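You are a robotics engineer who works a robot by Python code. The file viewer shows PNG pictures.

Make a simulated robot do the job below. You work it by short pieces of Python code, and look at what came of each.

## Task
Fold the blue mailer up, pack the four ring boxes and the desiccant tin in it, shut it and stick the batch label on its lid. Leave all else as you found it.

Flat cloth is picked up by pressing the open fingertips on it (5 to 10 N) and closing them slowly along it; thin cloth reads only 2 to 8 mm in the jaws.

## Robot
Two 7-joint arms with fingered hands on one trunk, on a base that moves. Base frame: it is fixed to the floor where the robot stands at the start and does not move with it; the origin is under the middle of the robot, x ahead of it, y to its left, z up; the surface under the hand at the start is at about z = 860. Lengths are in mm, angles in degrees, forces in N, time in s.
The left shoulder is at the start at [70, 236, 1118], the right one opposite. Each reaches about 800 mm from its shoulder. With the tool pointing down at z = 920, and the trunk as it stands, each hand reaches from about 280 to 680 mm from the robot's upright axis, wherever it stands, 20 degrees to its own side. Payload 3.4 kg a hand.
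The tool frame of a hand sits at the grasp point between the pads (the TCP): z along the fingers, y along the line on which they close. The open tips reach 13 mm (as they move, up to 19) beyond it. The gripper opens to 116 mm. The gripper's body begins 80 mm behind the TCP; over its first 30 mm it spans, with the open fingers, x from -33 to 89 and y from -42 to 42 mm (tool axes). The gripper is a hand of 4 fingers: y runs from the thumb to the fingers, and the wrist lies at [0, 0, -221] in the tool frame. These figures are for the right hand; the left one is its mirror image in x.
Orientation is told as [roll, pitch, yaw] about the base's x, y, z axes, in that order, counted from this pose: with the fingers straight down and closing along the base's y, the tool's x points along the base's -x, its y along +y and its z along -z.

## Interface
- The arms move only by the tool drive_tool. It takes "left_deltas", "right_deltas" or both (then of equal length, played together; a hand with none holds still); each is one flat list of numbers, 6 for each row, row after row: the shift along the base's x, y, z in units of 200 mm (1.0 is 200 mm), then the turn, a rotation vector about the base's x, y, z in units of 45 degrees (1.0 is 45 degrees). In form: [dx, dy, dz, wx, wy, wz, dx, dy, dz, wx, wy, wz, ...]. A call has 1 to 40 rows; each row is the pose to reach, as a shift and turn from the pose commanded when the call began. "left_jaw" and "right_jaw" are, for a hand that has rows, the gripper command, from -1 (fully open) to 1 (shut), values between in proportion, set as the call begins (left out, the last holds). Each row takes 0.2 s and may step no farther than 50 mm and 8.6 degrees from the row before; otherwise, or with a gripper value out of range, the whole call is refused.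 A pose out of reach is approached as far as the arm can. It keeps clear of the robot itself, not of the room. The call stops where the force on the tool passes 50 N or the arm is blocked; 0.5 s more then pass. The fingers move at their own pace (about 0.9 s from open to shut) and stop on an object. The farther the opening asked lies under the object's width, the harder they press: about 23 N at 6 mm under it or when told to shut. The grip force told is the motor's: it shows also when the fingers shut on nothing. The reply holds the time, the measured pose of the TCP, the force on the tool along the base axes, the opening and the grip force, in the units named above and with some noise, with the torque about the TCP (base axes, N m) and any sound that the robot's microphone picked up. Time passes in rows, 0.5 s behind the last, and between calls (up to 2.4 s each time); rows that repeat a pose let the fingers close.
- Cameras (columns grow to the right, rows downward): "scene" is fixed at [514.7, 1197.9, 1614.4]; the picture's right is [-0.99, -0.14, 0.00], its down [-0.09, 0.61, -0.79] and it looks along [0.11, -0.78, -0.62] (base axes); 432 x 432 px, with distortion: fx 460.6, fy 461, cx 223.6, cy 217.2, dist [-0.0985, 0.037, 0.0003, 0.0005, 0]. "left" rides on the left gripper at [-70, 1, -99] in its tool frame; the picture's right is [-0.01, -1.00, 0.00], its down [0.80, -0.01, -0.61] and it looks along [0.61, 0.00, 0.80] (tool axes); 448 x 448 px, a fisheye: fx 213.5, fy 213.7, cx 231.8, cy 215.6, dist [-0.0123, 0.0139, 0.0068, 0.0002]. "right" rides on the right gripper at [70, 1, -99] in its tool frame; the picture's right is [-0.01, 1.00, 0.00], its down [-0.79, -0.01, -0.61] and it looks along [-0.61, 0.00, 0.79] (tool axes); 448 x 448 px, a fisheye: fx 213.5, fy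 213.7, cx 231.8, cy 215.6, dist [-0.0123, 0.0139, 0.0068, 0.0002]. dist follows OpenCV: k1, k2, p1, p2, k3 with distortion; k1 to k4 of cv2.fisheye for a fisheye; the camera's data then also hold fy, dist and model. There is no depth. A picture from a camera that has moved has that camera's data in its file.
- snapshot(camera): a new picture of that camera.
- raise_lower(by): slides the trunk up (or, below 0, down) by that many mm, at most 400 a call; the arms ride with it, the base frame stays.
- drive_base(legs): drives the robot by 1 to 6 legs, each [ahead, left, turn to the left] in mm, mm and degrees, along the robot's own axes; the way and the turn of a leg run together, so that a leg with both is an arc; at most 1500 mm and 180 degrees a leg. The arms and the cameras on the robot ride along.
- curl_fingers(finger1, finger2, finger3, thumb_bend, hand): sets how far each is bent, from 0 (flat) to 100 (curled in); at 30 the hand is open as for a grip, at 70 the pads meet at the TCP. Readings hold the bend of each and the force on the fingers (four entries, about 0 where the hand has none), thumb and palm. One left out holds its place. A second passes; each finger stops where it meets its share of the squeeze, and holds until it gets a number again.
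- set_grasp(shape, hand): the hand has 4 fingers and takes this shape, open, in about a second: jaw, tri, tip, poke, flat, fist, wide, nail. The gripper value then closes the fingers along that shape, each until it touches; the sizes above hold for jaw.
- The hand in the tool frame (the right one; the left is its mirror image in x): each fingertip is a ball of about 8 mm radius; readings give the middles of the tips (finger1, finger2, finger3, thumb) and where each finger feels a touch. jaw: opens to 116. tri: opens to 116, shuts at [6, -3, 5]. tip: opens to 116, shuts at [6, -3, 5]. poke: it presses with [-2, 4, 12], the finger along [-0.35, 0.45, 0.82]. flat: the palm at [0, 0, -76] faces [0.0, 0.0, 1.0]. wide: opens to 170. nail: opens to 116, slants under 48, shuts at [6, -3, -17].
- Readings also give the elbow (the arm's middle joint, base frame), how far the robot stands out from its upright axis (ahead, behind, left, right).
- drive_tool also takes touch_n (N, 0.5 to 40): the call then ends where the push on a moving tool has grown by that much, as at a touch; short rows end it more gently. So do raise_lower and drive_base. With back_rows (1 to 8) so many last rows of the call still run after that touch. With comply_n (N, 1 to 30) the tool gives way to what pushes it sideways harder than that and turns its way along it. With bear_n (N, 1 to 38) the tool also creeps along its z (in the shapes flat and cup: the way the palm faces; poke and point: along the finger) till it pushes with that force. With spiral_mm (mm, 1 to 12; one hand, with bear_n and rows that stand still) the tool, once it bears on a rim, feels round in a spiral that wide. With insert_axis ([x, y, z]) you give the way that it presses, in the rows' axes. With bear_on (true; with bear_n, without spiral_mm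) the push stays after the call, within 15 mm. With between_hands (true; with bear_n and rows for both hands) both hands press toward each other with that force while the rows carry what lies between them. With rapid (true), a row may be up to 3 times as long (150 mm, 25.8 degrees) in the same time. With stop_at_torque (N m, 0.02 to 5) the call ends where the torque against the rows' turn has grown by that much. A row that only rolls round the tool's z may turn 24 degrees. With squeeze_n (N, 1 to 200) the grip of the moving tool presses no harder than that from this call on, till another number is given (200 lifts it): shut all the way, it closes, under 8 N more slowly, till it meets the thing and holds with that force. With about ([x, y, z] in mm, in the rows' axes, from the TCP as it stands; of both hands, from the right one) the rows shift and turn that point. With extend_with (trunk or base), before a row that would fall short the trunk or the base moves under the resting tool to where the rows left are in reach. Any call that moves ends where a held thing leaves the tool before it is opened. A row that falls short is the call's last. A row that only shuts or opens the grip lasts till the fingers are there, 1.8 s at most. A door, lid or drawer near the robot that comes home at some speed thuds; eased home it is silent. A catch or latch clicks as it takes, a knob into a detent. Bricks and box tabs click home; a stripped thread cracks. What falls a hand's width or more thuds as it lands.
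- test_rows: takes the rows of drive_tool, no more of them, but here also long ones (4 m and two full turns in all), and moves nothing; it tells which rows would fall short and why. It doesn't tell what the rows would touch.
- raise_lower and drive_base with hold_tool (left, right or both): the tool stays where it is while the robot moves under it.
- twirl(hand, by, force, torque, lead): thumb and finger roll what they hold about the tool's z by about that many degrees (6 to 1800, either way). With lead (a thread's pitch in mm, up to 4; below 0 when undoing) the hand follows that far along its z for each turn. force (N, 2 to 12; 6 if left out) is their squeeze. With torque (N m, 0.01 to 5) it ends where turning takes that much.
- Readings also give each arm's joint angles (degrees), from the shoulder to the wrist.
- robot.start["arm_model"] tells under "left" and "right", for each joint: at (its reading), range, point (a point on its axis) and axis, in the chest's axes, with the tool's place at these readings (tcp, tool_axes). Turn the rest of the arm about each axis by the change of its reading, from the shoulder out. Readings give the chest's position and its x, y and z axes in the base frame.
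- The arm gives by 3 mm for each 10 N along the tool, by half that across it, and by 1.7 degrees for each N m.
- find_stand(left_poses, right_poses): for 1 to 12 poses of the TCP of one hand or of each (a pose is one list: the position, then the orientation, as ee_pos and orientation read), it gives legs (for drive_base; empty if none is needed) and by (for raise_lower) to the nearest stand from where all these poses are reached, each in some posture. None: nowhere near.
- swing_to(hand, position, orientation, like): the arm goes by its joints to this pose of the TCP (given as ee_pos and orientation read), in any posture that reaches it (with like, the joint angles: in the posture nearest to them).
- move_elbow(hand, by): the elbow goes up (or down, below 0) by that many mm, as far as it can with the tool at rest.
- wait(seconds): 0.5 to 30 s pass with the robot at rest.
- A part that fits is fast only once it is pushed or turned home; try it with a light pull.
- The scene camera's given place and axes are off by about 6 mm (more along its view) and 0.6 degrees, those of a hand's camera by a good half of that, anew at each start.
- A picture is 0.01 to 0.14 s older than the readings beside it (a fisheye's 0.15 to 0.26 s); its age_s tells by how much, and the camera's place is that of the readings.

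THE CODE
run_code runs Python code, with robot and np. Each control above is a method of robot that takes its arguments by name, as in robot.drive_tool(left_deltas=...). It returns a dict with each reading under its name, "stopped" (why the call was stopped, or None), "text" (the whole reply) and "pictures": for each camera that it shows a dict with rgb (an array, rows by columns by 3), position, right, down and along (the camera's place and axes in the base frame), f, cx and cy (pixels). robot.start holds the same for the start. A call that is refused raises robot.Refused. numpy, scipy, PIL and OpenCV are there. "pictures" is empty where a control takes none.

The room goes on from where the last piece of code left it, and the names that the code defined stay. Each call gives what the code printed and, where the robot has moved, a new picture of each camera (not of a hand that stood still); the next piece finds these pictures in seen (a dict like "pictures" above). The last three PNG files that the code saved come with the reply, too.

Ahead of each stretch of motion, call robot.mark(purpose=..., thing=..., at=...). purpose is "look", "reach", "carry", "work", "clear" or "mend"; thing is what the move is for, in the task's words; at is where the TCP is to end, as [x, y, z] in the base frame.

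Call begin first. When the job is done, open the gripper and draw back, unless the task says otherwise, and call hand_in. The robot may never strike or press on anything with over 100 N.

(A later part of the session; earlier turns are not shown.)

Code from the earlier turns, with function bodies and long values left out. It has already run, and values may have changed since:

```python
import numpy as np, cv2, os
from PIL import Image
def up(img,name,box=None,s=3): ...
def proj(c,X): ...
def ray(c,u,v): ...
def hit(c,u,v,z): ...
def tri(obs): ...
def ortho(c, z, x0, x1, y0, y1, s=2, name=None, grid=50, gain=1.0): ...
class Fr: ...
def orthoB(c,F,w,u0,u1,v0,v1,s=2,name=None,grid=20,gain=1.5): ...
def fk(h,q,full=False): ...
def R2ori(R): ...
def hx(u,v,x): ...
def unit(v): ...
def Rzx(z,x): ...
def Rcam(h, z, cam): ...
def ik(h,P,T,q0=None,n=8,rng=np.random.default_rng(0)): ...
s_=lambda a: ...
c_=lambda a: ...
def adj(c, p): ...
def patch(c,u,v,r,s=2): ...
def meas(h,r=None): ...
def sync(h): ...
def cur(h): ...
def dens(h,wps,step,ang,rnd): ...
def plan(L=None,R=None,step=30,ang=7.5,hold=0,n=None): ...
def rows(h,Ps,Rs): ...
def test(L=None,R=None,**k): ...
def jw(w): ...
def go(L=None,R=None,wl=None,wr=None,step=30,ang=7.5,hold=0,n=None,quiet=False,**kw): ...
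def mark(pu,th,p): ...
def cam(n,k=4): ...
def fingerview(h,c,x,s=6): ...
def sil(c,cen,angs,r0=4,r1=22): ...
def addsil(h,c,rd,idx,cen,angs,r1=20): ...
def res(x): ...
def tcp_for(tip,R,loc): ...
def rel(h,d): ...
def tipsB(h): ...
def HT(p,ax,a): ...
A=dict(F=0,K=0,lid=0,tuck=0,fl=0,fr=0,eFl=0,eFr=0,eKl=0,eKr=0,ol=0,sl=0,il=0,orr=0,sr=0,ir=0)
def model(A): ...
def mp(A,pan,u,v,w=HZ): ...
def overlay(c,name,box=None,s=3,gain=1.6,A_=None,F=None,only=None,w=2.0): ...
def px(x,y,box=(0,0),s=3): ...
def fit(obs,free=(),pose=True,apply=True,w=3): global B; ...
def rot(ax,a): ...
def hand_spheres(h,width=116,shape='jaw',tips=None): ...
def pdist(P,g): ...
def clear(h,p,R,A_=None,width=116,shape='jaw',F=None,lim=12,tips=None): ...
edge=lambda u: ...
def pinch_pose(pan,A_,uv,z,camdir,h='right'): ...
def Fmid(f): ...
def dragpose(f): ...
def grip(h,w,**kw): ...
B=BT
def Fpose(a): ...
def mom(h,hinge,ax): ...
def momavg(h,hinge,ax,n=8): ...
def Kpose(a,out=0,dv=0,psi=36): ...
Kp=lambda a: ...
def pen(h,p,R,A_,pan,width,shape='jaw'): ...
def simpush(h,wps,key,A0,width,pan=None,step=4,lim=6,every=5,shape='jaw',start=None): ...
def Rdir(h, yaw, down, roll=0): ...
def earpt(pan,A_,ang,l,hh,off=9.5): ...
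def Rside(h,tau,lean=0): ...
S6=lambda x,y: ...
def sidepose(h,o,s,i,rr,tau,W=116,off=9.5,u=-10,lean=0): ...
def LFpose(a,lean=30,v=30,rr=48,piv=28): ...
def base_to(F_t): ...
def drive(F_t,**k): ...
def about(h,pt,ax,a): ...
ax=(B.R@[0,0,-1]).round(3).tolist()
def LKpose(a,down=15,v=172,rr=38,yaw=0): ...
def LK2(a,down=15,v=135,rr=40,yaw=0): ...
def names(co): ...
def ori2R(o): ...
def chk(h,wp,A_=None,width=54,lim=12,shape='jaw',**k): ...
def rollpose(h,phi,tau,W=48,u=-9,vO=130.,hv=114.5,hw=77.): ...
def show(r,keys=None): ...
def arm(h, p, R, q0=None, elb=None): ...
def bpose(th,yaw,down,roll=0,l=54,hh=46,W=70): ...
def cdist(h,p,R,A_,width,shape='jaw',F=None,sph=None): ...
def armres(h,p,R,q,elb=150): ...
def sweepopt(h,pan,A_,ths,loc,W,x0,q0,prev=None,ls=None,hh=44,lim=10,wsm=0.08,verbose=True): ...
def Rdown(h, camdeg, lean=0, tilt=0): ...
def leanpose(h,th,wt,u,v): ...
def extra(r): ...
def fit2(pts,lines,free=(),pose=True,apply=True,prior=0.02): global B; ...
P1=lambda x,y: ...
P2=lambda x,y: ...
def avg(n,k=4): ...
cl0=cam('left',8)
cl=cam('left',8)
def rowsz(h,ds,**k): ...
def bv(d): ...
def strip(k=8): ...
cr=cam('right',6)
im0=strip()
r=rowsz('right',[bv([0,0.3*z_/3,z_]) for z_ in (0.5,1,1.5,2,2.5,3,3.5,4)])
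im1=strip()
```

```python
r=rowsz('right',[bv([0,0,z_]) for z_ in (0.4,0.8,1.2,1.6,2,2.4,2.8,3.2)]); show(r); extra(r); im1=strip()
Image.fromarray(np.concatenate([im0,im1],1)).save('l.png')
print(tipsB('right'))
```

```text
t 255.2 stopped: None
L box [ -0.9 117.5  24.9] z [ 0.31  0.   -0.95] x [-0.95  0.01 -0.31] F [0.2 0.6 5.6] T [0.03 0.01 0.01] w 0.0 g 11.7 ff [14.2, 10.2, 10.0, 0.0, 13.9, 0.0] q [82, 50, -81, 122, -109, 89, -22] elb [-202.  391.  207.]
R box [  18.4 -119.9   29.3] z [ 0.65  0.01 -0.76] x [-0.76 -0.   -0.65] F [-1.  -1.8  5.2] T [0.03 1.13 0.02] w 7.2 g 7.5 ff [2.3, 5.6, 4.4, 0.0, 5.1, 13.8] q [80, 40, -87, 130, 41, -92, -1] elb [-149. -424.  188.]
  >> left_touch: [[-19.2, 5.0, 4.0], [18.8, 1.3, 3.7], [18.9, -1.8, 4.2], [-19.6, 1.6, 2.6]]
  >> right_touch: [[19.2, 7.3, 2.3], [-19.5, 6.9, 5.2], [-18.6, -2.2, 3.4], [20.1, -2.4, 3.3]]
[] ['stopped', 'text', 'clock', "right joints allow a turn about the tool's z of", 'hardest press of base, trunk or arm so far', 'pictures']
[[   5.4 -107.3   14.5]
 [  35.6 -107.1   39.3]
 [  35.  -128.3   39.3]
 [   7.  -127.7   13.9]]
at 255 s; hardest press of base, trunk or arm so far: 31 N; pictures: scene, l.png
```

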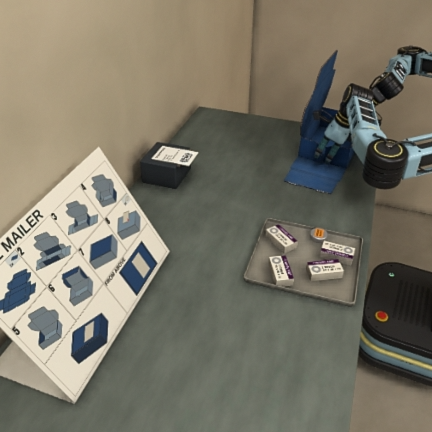

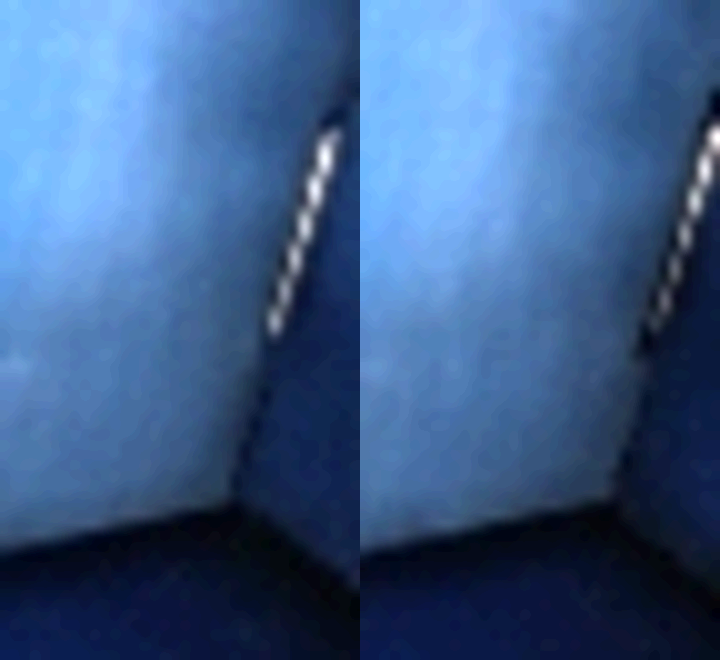

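```python
clA=cam('left',8)
r=rowsz('right',[bv([0,0,3.5]),bv([0,0,7])],right_jaw=1,squeeze_n=3); show(r)
r=rowsz('left',[bv([0,0,2.2]),bv([0,0,4.5]),bv([0,0,4.5])]); show(r)
cl=cam('left',8); cr=cam('right',6)
Image.fromarray(np.concatenate([overlay(c_i,None,(210,10,330,100),4,3.5,only=[]) for c_i in (clA,cl)],1)).save('l.png')
overlay(cr,'r.png',(185,330,275,425),10,4,only=[]); print(tipsB('left'))
```

```text
t 256.0 stopped: None
L box [ -0.8 117.5  24.8] z [ 0.31 -0.   -0.95] x [-0.95  0.01 -0.31] F [-1.5  0.6  5.7] T [-0.01  0.02  0.05] w 0.0 g 12.0 ff [14.3, 10.3, 10.1, 0.0, 14.0, 0.1] q [83, 50, -81, 122, -109, 89, -22] elb [-202.  391.  207.]
R box [  20.1 -118.6   34.1] z [ 0.67  0.   -0.74] x [-0.74 -0.   -0.67] F [-0.3  0.  -1.2] T [-0.08  0.36  0.02] w 7.3 g 3.1 ff [0.2, 2.9, 1.7, 0.0, 2.3, 3.1] q [80, 40, -87, 130, 40, -93, 0] elb [-151. -423.  192.]
  >> left_touch: [[-18.8, 4.3, 3.6], [18.5, 1.7, 4.1], [19.5, -1.9, 4.6], [-18.8, 0.9, 3.2]]
  >> right_touch: [-, [-19.0, 7.7, 4.9], [-17.9, -0.6, 5.0], [18.7, -1.7, 4.1]]
t 256.8 stopped: None
L box [ -0.4 117.1  26.2] z [ 0.31 -0.   -0.95] x [-0.95  0.01 -0.31] F [-0.9  0.3  0.8] T [0.03 0.02 0.04] w 0.0 g 12.0 ff [13.8, 10.2, 9.8, 0.0, 13.6, 0.0] q [83, 50, -81, 122, -109, 89, -22] elb [-199.  391.  208.]
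R box [  20.3 -118.4   34.1] z [ 0.68  0.   -0.74] x [-0.74 -0.   -0.68] F [ 0.6 -1.5 -0.1] T [-0.03  0.17  0.08] w 7.5 g 2.8 ff [0.3, 2.7, 1.4, 0.1, 2.0, 1.8] q [80, 40, -87, 130, 39, -93, 0] elb [-151. -423.  192.]
  >> left_touch: [[-18.9, 3.4, 3.8], [18.2, 0.8, 3.7], [19.3, -1.1, 4.5], [-19.2, 1.0, 2.7]]
  >> right_touch: [-, [-19.3, 8.3, 4.6], [-18.8, -2.0, 4.4], [19.0, -1.6, 4.5]]
[[ 18.8 126.9  28. ]
 [-17.6 122.7  17.5]
 [-17.1 110.6  15.8]
 [ 19.6 112.9  29.3]]
at 257 s; hardest press of base, trunk or arm so far: 31 N; pictures: scene, right, l.png, r.png
```

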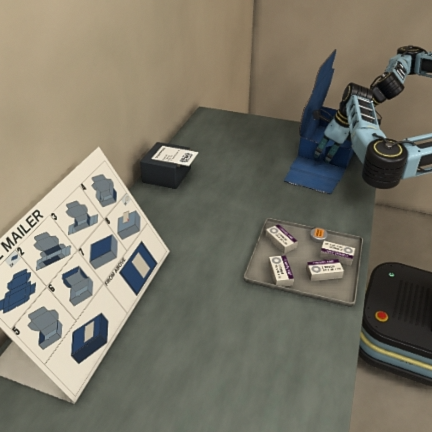

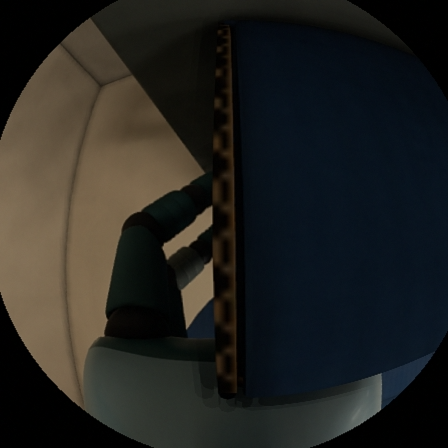

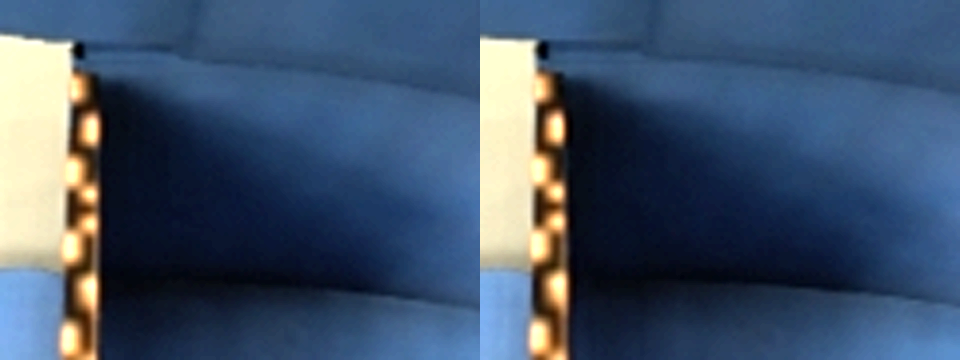

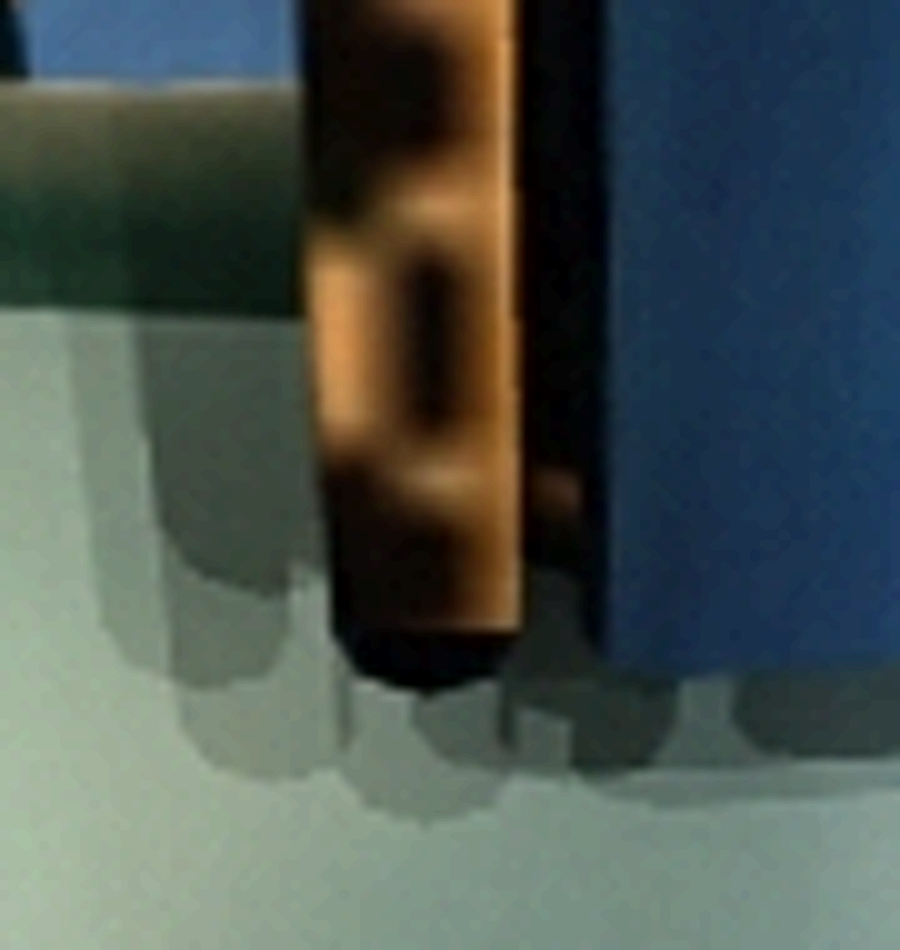

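```python
r=rowsz('right',[bv([0,0,-z_]) for z_ in (2,4,6,8,10,12,14,16,16)],right_jaw=1,squeeze_n=4); show(r); extra(r); im1=strip()
Image.fromarray(np.concatenate([im0,im1],1)).save('l.png')
cr=cam('right',6); overlay(cr,'r.png',(185,330,275,425),10,4,only=[])
```

```text
t 258.7 stopped: None
L box [ -0.9 117.1  26.1] z [ 0.31 -0.   -0.95] x [-0.95  0.01 -0.31] F [1.3 0.3 1.3] T [ 0.02  0.09 -0.02] w 0.0 g 12.4 ff [13.4, 10.2, 10.1, 0.0, 13.2, 0.0] q [83, 50, -81, 122, -109, 89, -22] elb [-203.  390.  205.]
R box [  19.8 -117.8   28.8] z [ 0.65  0.01 -0.76] x [-0.76 -0.   -0.65] F [ 4.9 -2.3 28.5] T [0.03 1.79 0.04] w 7.7 g 3.8 ff [0.3, 4.0, 2.7, 0.1, 3.4, 22.8] q [79, 40, -87, 129, 40, -92, -1] elb [-152. -427.  189.]
  >> left_touch: [[-19.4, 4.2, 4.2], [19.0, 0.8, 4.5], [19.5, -2.1, 4.0], [-19.0, 1.4, 2.8]]
  >> right_touch: [-, [-19.1, 7.8, 3.8], [-18.2, -2.7, 3.3], [18.3, -2.2, 4.4]]
[] ['stopped', 'text', 'clock', "right joints allow a turn about the tool's z of", 'hardest press of base, trunk or arm so far', 'pictures']
at 259 s; hardest press of base, trunk or arm so far: 31 N; pictures: scene, right, l.png, r.png
```

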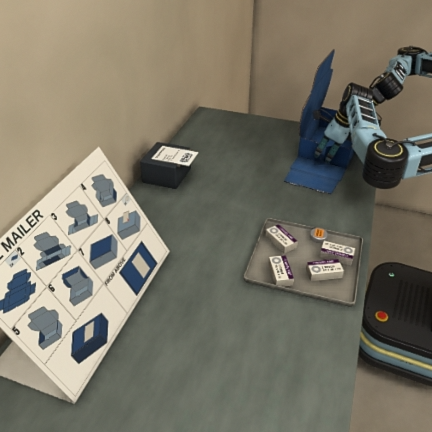

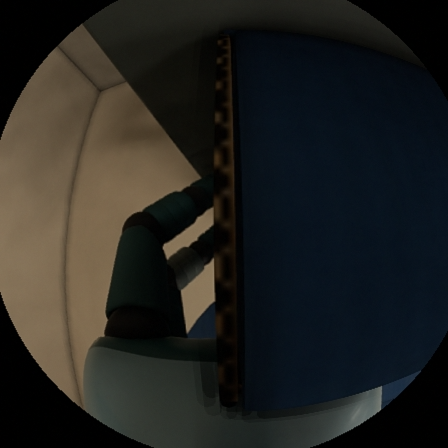

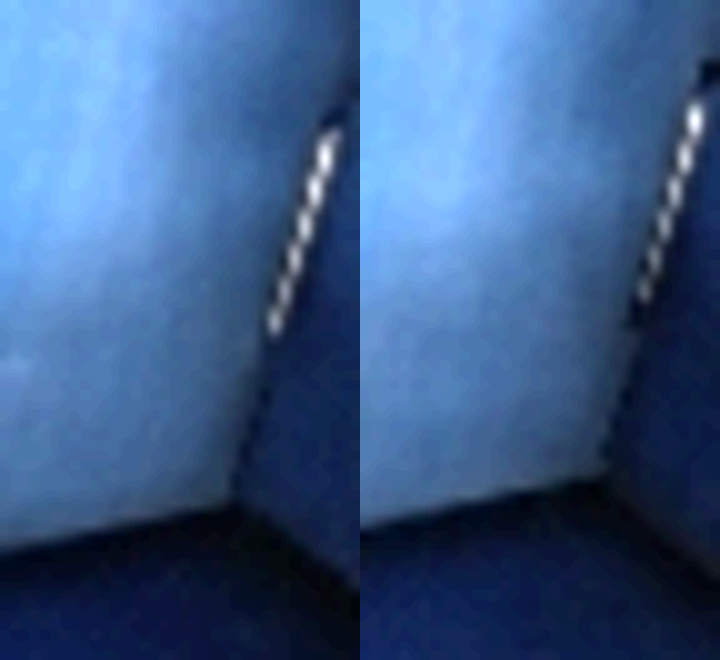

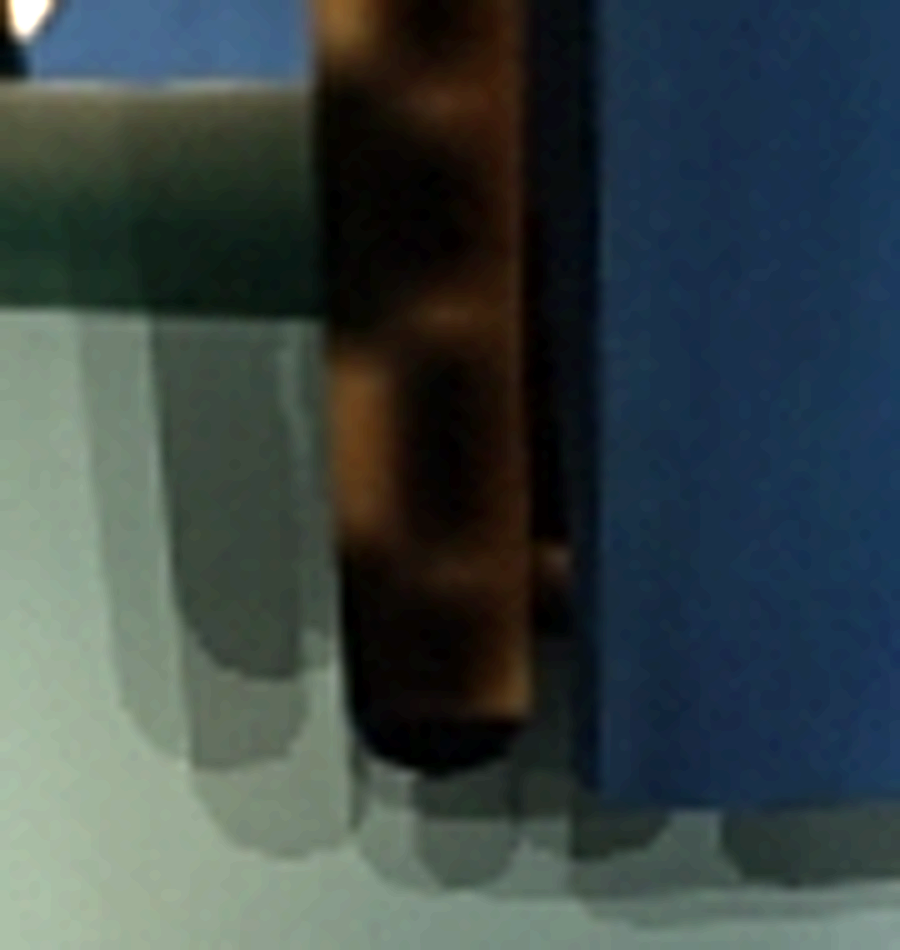

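```python
from scipy.ndimage import map_coordinates
import matplotlib; matplotlib.use('Agg')
import matplotlib.pyplot as plt
def prof(c,us=np.arange(-53,-31,0.5),vs=np.arange(-102,-130,-0.25),w=3):
    U,V=np.meshgrid(us,vs); X=B.w(np.c_[U.ravel(),V.ravel(),np.full(U.size,w)]); uv=proj(c,X)
    g=[map_coordinates(c['rgb'][...,k].astype(float),[uv[:,1],uv[:,0]],order=3,mode='nearest').reshape(U.shape) for k in range(3)]
    ok=(uv[:,0]<447).reshape(U.shape)
    return vs,[np.where(ok,x_,np.nan) for x_ in g]
clN=cam('left',16)
fig,ax=plt.subplots(2,1,figsize=(10,9))
for nm,c_i in (('full squeeze 244',cl0),('255',clA),('256.8',cl),('now',clN)):
    vs,g=prof(c_i,us=np.arange(-53,-38,0.5)); ax[0].plot(vs,np.nanmean(g[0],1),label=nm); ax[1].plot(vs,np.nanmean(g[2],1))
ax[0].legend(); ax[0].grid(); ax[1].grid(); plt.savefig('p.png',dpi=90); plt.close()
print(B.b(clN['position']))
```

```text
Traceback (most recent call last):
  File "code124", line 2, in <module>
    import matplotlib; matplotlib.use('Agg')
    ^^^^^^^^^^^^^^^^^
ModuleNotFoundError: No module named 'matplotlib'
at 259 s; hardest press of base, trunk or arm so far: 31 N; pictures: none, as the robot has not moved
```

```python
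from scipy.ndimage import map_coordinates
def prof(c,us=np.arange(-53,-38,0.5),vs=np.arange(-102,-127,-1.0),w=3):
    U,V=np.meshgrid(us,vs); X=B.w(np.c_[U.ravel(),V.ravel(),np.full(U.size,w)]); uv=proj(c,X)
    g=[map_coordinates(c['rgb'][...,k].astype(float),[uv[:,1],uv[:,0]],order=3,mode='nearest').reshape(U.shape) for k in range(3)]
    return vs,g,uv
clN=cam('left',16)
np.set_printoptions(linewidth=200,suppress=True)
for nm,c_i in (('244',cl0),('255',clA),('256.8',cl),('now',clN)):
    vs,g,uv=prof(c_i); print(nm,'xmax',uv[:,0].max().round(1))
    if nm=='244': print('v',vs.astype(int))
    print(' R',g[0].mean(1).round().astype(int)); print(' B',g[2].mean(1).round().astype(int))
    vs,g,uv=prof(c_i,us=np.arange(-70,-61,0.5)); print(' B beside',g[2].mean(1).round().astype(int))
print(B.b(clN['position']))
```

```text
244 xmax 448.6
v [-102 -103 -104 -105 -106 -107 -108 -109 -110 -111 -112 -113 -114 -115 -116 -117 -118 -119 -120 -121 -122 -123 -124 -125 -126]
 R [11 11 11 10 10  9  9  9  9 10  9  7  6  8 14 18 16 10  4  2  2  3  3  3  3]
 B [27 26 25 24 24 23 22 22 21 20 18 15 12 13 18 22 20 14 10  9 11 12 13 13 14]
 B beside [26 25 25 24 23 23 22 21 20 20 19 18 18 17 17 16 14 12 10  9  9  9 10 10 11]
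255 xmax 447.9
 R [12 11 11 11 10 10  9  9  9  9  9  9  8  6  5  7 12 16 14  9  4  2  2  3  3]
 B [28 27 26 26 25 24 23 22 21 20 20 19 17 14 11 12 17 20 18 13  9  9 10 11 12]
 B beside [26 26 26 25 24 24 23 23 22 21 21 20 19 18 18 17 17 16 15 13 11 10 10 10 11]
256.8 xmax 446.8
 R [12 12 12 12 12 12 11 11 10 10 10 10  9  9  9  9  7  5  4  8 15 19 16  9  5]
 B [29 28 28 27 27 27 26 25 24 24 23 23 22 21 20 19 16 12 10 13 19 23 20 15 11]
 B beside [28 27 27 27 27 27 26 25 25 24 23 23 23 22 21 20 19 18 18 17 16 15 13 11 10]
now xmax 446.9
 R [12 11 11 11 10 10  9  9  9  9  8  7  7 10 14 13  9  5  2  2  2  3  3  3  3]
 B [27 26 26 25 24 23 22 21 21 20 18 16 15 16 19 19 15 10  9  9 11 12 12 13 14]
 B beside [25 25 24 24 23 22 22 22 21 20 19 19 18 17 17 16 14 11  9  9  9  9 10 10 11]
[ 34.63914036 120.12992502 144.69551554]
at 259 s; hardest press of base, trunk or arm so far: 31 N; pictures: none, as the robot has not moved
```

```python
r=rowsz('right',[bv([0,0,-z_]) for z_ in (1.5,3,4.5,6,7.5,7.5)],right_jaw=1,squeeze_n=3); show(r); extra(r); im1=strip()
Image.fromarray(np.concatenate([im0,im1],1)).save('l.png')
cr=cam('right',6); overlay(cr,'r.png',(185,330,275,425),10,4,only=[]); print(tipsB('right'))
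```

```text
t 260.0 stopped: None
L box [ -1.5 117.1  25.8] z [ 0.31 -0.   -0.95] x [-0.95  0.01 -0.31] F [0.9 0.7 0.2] T [ 0.03  0.08 -0.04] w 0.0 g 12.0 ff [13.4, 10.1, 9.9, 0.1, 13.0, 0.0] q [83, 50, -81, 122, -109, 89, -22] elb [-203.  390.  205.]
R box [  18.3 -117.9   25.5] z [ 0.64  0.01 -0.77] x [-0.77  0.01 -0.64] F [ 8.  -2.8 44.7] T [0.14 2.31 0.03] w 8.3 g 2.8 ff [9.4, 2.6, 2.7, 0.1, 2.9, 30.6] q [79, 40, -87, 129, 41, -91, -1] elb [-150. -424.  186.]
  >> left_touch: [[-19.7, 4.4, 3.8], [19.0, 0.8, 4.7], [18.5, -1.7, 4.5], [-19.3, 1.1, 3.3]]
  >> right_touch: [[23.0, 15.3, 12.1], [-18.4, 8.4, 4.2], [-17.9, -2.3, 3.9], [18.6, -3.1, 4.4]]
[] ['stopped', 'text', 'clock', "right joints allow a turn about the tool's z of", 'hardest press of base, trunk or arm so far', 'pictures']
[[   6.4 -103.8   11.2]
 [  35.  -104.1   34.9]
 [  35.  -125.7   34.5]
 [   6.6 -127.    10.9]]
at 260 s; hardest press of base, trunk or arm so far: 31 N; pictures: scene, l.png, r.png
```

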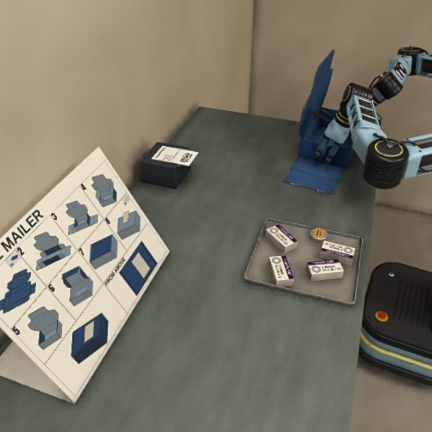

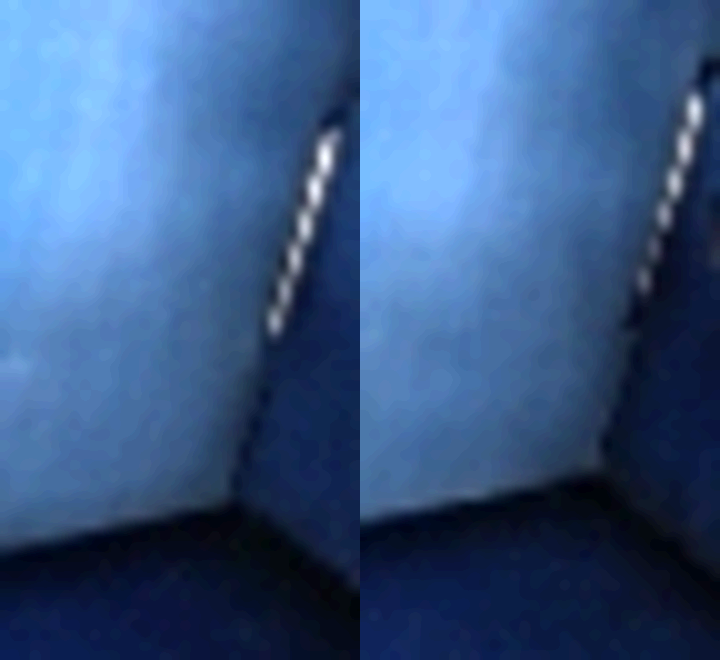

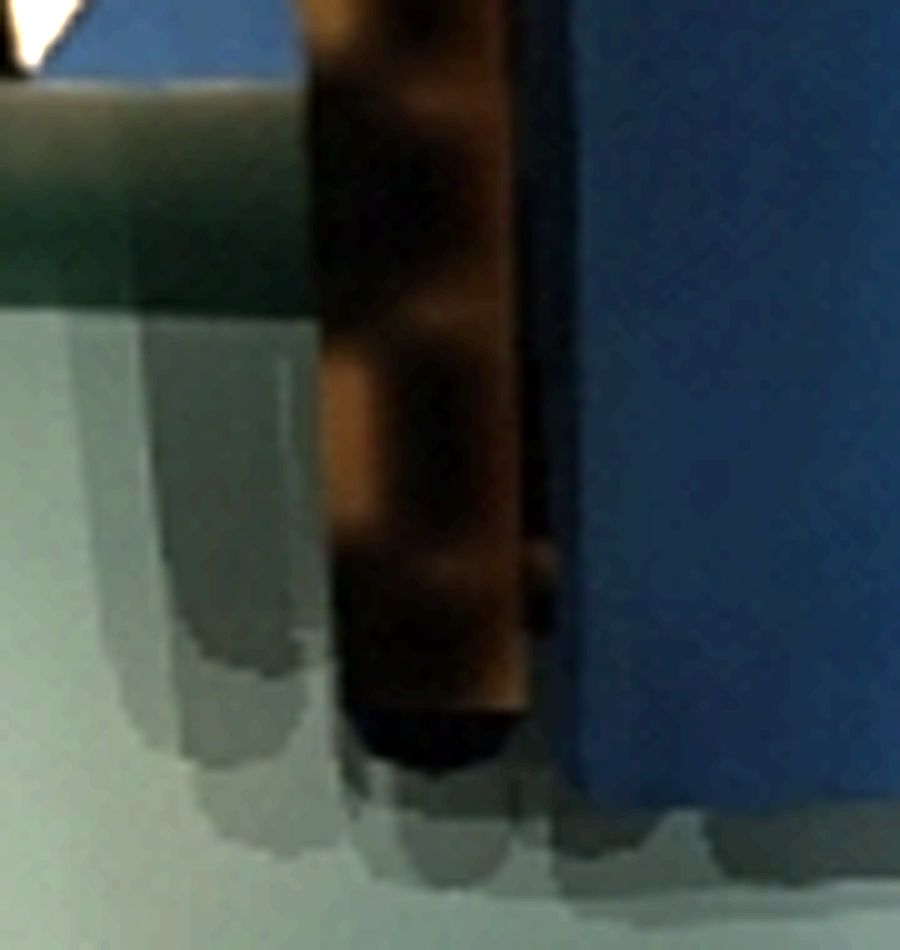

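```python
r=rowsz('right',[bv([0,0,z_]) for z_ in (7,14)]); show(r)
clN=cam('left',16)
def orth(c,u0,u1,v0,v1,w=3,s=8,gain=2.5):
    us=np.arange(u1,u0,-1/s); vs=np.arange(v1,v0,-1/s); V,U=np.meshgrid(vs,us)
    uv=proj(c,B.w(np.c_[U.ravel(),V.ravel(),np.full(U.size,w)]))
    im=np.stack([map_coordinates(c['rgb'][...,k].astype(float),[uv[:,1],uv[:,0]],order=3,mode='constant').reshape(U.shape) for k in range(3)],-1)
    im=np.clip(im*gain,0,255).astype(np.uint8).copy()
    for uu in range(int(np.ceil(u0/10))*10,int(u1),10): y_=int((u1-uu)*s); im[y_,:6]=255; cv2.putText(im,str(uu),(8,y_+4),0,0.35,(255,255,0))
    for vv in range(int(np.ceil(v0/10))*10,int(v1),10): x_=int((v1-vv)*s); im[:6,x_]=255; cv2.putText(im,str(vv),(x_-10,16),0,0.35,(255,255,0))
    return im
Image.fromarray(np.concatenate([orth(clN,-85,85,255,290,s=6,gain=1.3),orth(clN,-85,85,185,210,s=6,gain=1.6),orth(clN,-85,85,100,130,s=6,gain=5),orth(clN,-85,85,-135,-95,s=6,gain=5)],1)).save('o.png')
```

```text
t 260.9 stopped: None
L box [ -0.9 116.7  26.1] z [ 0.31 -0.   -0.95] x [-0.95  0.01 -0.31] F [-0.8 -0.4  2. ] T [ 0.02  0.05 -0.01] w 0.0 g 12.0 ff [13.4, 10.0, 10.0, 0.1, 13.4, 0.0] q [83, 50, -81, 122, -109, 89, -22] elb [-203.  390.  205.]
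R box [  19.4 -119.3   27.5] z [ 0.65  0.01 -0.76] x [-0.76 -0.   -0.65] F [-0.8 -1.4 11.9] T [0.02 1.11 0.06] w 7.9 g 3.1 ff [0.0, 2.6, 1.5, 0.0, 1.5, 14.2] q [79, 40, -87, 130, 40, -92, -1] elb [-152. -427.  188.]
  >> left_touch: [[-18.8, 4.2, 3.8], [18.8, 1.3, 3.8], [20.0, -2.0, 4.1], [-19.1, 1.3, 2.3]]
  >> right_touch: [-, [-19.3, 8.5, 4.7], [-18.7, -1.7, 4.5], [19.0, -2.0, 3.1]]
Traceback (most recent call last):
  File "code127", line 11, in <module>
    Image.fromarray(np.concatenate([orth(clN,-85,85,255,290,s=6,gain=1.3),orth(clN,-85,85,185,210,s=6,gain=1.6),orth(clN,-85,85,100,130,s=6,gain=5),orth(clN,-85,85,-135,-95,s=6,gain=5)],1)).save('o.png')
                                                                                                                ~~~~^^^^^^^^^^^^^^^^^^^^^^^^^^^^^^^
  File "code127", line 9, in orth
    for vv in range(int(np.ceil(v0/10))*10,int(v1),10): x_=int((v1-vv)*s); im[:6,x_]=255; cv2.putText(im,str(vv),(x_-10,16),0,0.35,(255,255,0))
                                                                           ~~^^^^^^^
IndexError: index 180 is out of bounds for axis 1 with size 180
at 261 s; hardest press of base, trunk or arm so far: 31 N; pictures: scene
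```

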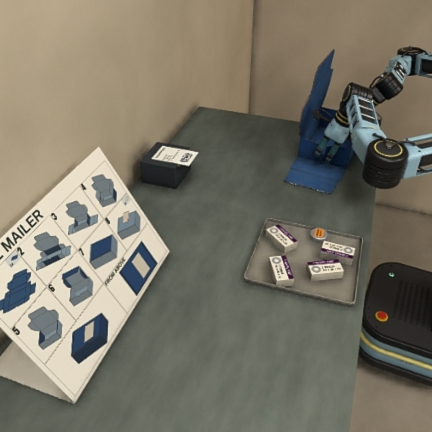

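```python
def orth(c,u0,u1,v0,v1,w=3,s=8,gain=2.5,F=None):
    F=F or B
    us=np.arange(u1,u0,-1/s); vs=np.arange(v1,v0,-1/s); V,U=np.meshgrid(vs,us)
    uv=proj(c,F.w(np.c_[U.ravel(),V.ravel(),np.full(U.size,w)]))
    im=np.stack([map_coordinates(c['rgb'][...,k].astype(float),[uv[:,1],uv[:,0]],order=3,mode='constant').reshape(U.shape) for k in range(3)],-1)
    im=np.clip(im*gain,0,255).astype(np.uint8).copy(); st=10 if s>=4 else 50
    for uu in range(int(u0//st+1)*st,int(u1),st): y_=int((u1-uu)*s); im[y_,:6]=255; cv2.putText(im,str(uu),(8,y_+4),0,0.35,(255,255,0))
    for vv in range(int(v0//st+1)*st,int(v1),st): x_=int((v1-vv)*s); im[:6,x_]=255; cv2.putText(im,str(vv),(x_-10,16),0,0.35,(255,255,0))
    return im
Image.fromarray(np.concatenate([orth(clN,-85,85,255,290,s=6,gain=1.3),orth(clN,-85,85,185,210,s=6,gain=1.6),orth(clN,-85,85,100,130,s=6,gain=5),orth(clN,-85,85,-135,-95,s=6,gain=5)],1)).save('o.png')
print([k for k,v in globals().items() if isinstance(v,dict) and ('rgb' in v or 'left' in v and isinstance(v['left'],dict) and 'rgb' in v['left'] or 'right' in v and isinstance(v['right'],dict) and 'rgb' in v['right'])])
```

```text
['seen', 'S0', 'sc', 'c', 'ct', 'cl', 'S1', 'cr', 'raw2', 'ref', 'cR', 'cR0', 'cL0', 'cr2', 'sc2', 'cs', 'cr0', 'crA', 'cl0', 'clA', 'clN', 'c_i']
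at 261 s; hardest press of base, trunk or arm so far: 31 N; pictures: o.png
```

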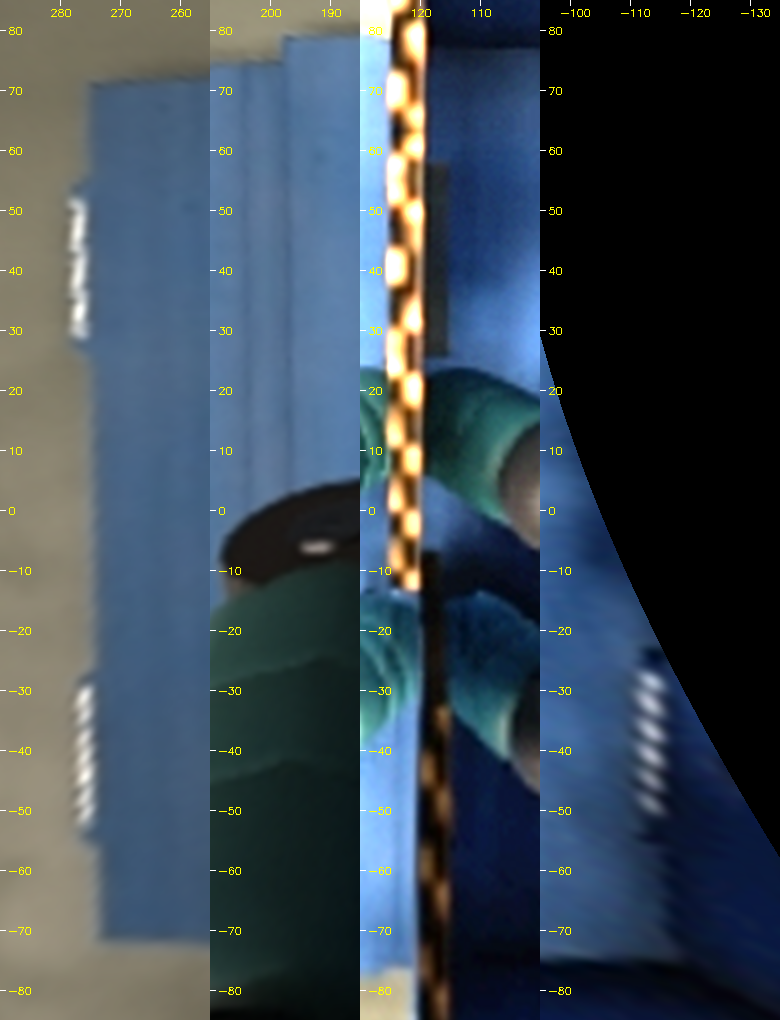

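```python
def tabrep(k=16):
    c_i=cam('left',k); vs,g,uv=prof(c_i,vs=np.arange(-100,-128,-0.5)); Rr_=g[0].mean(1); Bb=g[2].mean(1)
    i=np.argmax(Rr_-np.linspace(Rr_[0],Rr_[-1],len(Rr_))); print('peak',vs[i],'R',Rr_[max(i-14,0):i+7:2].round(1),'B',Bb[max(i-14,0):i+7:2].round(1))
    return overlay(c_i,None,(412,212,448,278),10,5,only=[])
im0=tabrep()
r=rowsz('right',[bv([0,0,z_]) for z_ in (1.5,3,4.5,6,7.5,9,10,10)],right_jaw=1,squeeze_n=2); show(r); extra(r); im1=tabrep()
Image.fromarray(np.concatenate([im0,im1],1)).save('l.png')
cr=cam('right',6); overlay(cr,'r.png',(185,330,275,425),10,4,only=[]); print(tipsB('right'))
```

```text
peak -113.5 R [ 8.5  8.5  8.5  8.5  9.1 11.7 15.6 16.9 13.5  7.7  3.5] B [21.2 20.5 19.5 18.2 17.5 18.8 21.5 22.1 18.3 12.6  9. ]
t 262.6 stopped: None
L box [ -0.7 117.1  26.3] z [ 0.31 -0.   -0.95] x [-0.95  0.01 -0.31] F [0.4 0.3 2.9] T [-0.02  0.05  0.  ] w 0.0 g 12.4 ff [13.0, 10.0, 9.8, 0.0, 12.6, 0.1] q [83, 50, -80, 122, -109, 89, -22] elb [-200.  390.  209.]
R box [  20.4 -119.4   34.2] z [ 0.68  0.01 -0.74] x [-0.74 -0.   -0.68] F [-0.9  0.3 -0.3] T [-0.01  0.18  0.07] w 8.4 g 1.8 ff [0.1, 1.9, 0.8, 0.0, 0.7, 1.5] q [80, 40, -87, 130, 39, -93, 0] elb [-152. -426.  189.]
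  >> left_touch: [[-19.1, 3.5, 3.9], [19.0, 1.0, 4.0], [18.2, -1.6, 4.0], [-17.3, 1.5, 2.5]]
  >> right_touch: [-, [-18.9, 7.6, 4.6], [-19.0, -1.0, 4.7], [19.7, -2.3, 3.6]]
[] ['stopped', 'text', 'clock', "right joints allow a turn about the tool's z of", 'hardest press of base, trunk or arm so far', 'pictures']
peak -117.0 R [ 8.9  8.8  8.5  8.2  8.8 11.3 14.6 15.3 12.1  7.2  3.9] B [20.9 19.9 18.6 17.  16.2 17.6 20.1 20.6 17.6 13.6 11.5]
[[   8.9 -102.7   18.4]
 [  38.  -104.5   43.8]
 [  37.  -127.9   44. ]
 [   9.  -128.7   18.5]]
at 263 s; hardest press of base, trunk or arm so far: 31 N; pictures: scene, right, l.png, r.png
```

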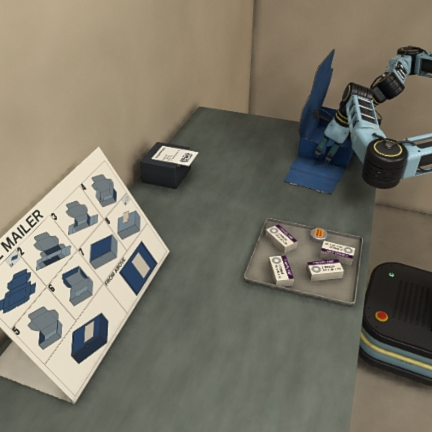

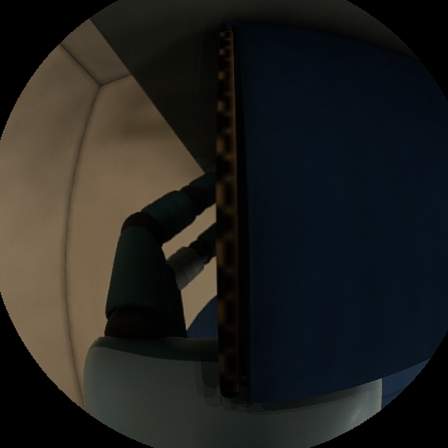

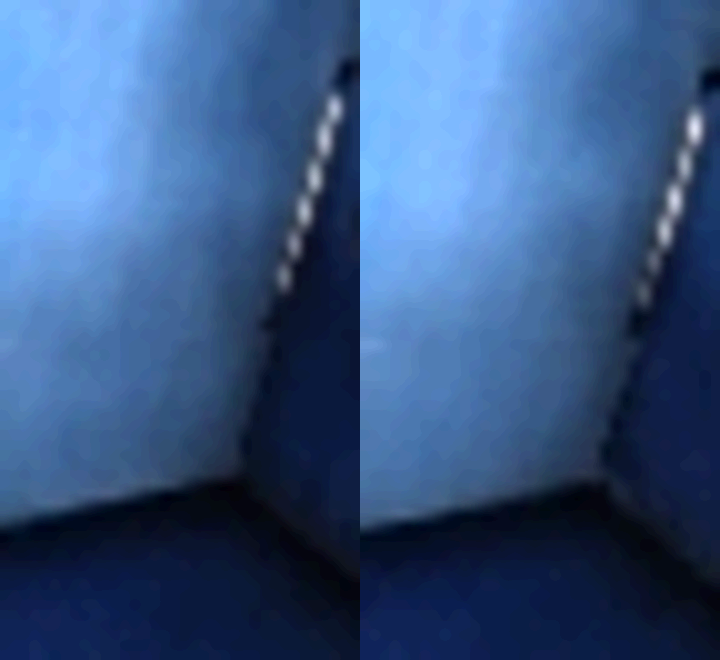

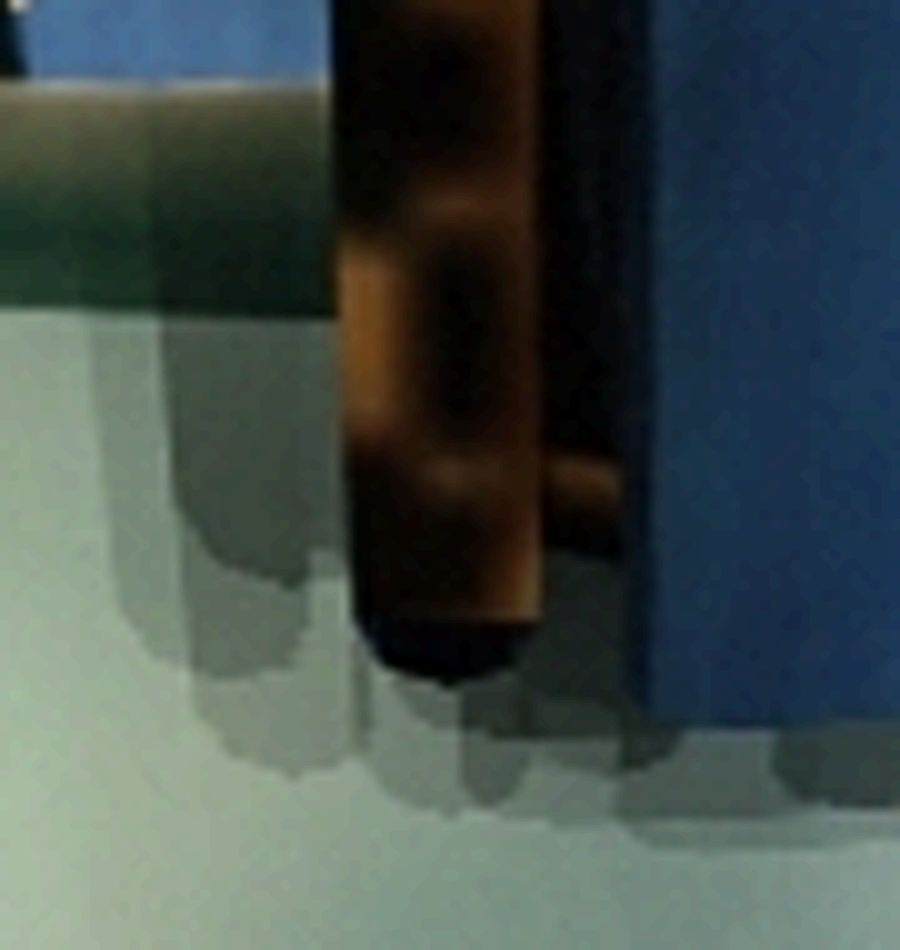

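```python
sync('right')
Rl=Rside('right',-14)
pl_=np.array([6,-117.5+1.2,34])
wp=[(np.array([14,-118,36]),rot([0,-1,0],22)@Rside('right',-5)),(pl_,Rl)]
chk('right',wp,A,10,lim=6); 
mark('look','mailer right inner wall tabs',pl_)
r=go(R=wp,ang=7); extra(r)
cr=cam('right',12); overlay(cr,'r.png',None,2,3,only=[]); overlay(cr,'r2.png',(170,70,290,200),7,5,only=[]); im1=tabrep(); print(tipsB('right'),B.b(cr['position']))
```

```text
0 [  18. -119.   35.] [ 0.59 -0.02 -0.8 ] [('eFr', 'tip0', 4.4), ('eKr', 'tip0', 1.8), ('orr', 'tip2', 1.3), ('sr', 'palm', 4.9), ('ir', 'tip0', -8.0)]
1 [  17. -119.   35.] [ 0.5  -0.05 -0.86] [('eFr', 'tip0', 1.9), ('eKr', 'tip0', 2.2), ('orr', 'tip2', 1.0), ('ir', 'tip0', -8.0)]
2 [  15. -118.   36.] [ 0.4  -0.08 -0.91] [('eFr', 'tip0', 0.2), ('eKr', 'tip1', 2.5), ('orr', 'tip2', 0.8), ('ir', 'tip0', -8.0)]
3 [  12. -118.   36.] [ 0.31 -0.12 -0.95] [('eFr', 'tip0', -0.6), ('eKr', 'tip1', 2.7), ('orr', 'tip2', 0.4), ('ir', 'tip0', -7.7)]
4 [  10. -117.   35.] [ 0.2  -0.16 -0.97] [('eFr', 'tip0', -0.4), ('eKr', 'tip1', 3.0), ('orr', 'tip2', 0.1), ('ir', 'tip0', -7.5)]
5 [   8. -117.   35.] [ 0.1  -0.2  -0.97] [('eFr', 'tip0', -0.0), ('eKr', 'tip1', 3.1), ('orr', 'tip2', -0.2), ('ir', 'tip0', -7.2)]
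6 [   6. -116.   34.] [ 0.   -0.24 -0.97] [('lid', 'wrist', -3.2), ('tuck', 'wrist', -10.6), ('eFr', 'tip0', 0.3), ('eKr', 'tip1', 3.1), ('orr', 'tip2', -0.4), ('ir', 'tip0', -6.8)]
rows 7
t 264.7 stopped: None
L box [  0.9 118.6  26.2] z [ 0.31 -0.   -0.95] x [-0.95  0.01 -0.31] F [-0.5  0.9  0.6] T [ 0.02  0.04 -0.04] w 0.0 g 12.0 ff [12.5, 10.3, 9.7, 0.0, 12.5, 0.0] q [83, 50, -81, 122, -109, 89, -22] elb [-201.  390.  210.]
R box [   4.9 -116.1   35.3] z [ 0.01 -0.24 -0.97] x [-1.   -0.   -0.01] F [ 1.9 -0.9  1.1] T [ 0.02 -0.03 -0.01] w 8.4 g 1.6 ff [0.1, 1.7, 1.9, 0.0, 0.7, 0.1] q [91, 22, -88, 93, 87, -106, -17] elb [-113. -345.  238.]
  >> left_touch: [[-18.9, 3.9, 3.4], [19.5, 0.8, 4.3], [18.0, -1.3, 3.3], [-18.6, 1.1, 3.5]]
  >> right_touch: [-, [-18.1, 7.4, 6.0], [-19.6, -3.6, 2.0], [19.0, -2.3, 3.7]]
[] ['stopped', 'text', 'clock', "right joints allow a turn about the tool's z of", 'hardest press of base, trunk or arm so far', 'pictures']
peak -113.0 R [16.7 17.1 17.  16.  16.1 21.2 30.8 37.  32.6 21.  11.1] B [33.8 32.8 30.7 27.3 24.9 27.8 36.  41.8 38.1 28.4 21. ]
[[ -14.2 -100.8   27.3]
 [  24.3 -103.4   28.1]
 [  23.8 -126.5   33.7]
 [ -14.1 -126.    33.7]] [-72.56663402 -90.14139778 132.49929619]
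at 265 s; hardest press of base, trunk or arm so far: 31 N; pictures: scene, right, r.png, r2.png
```

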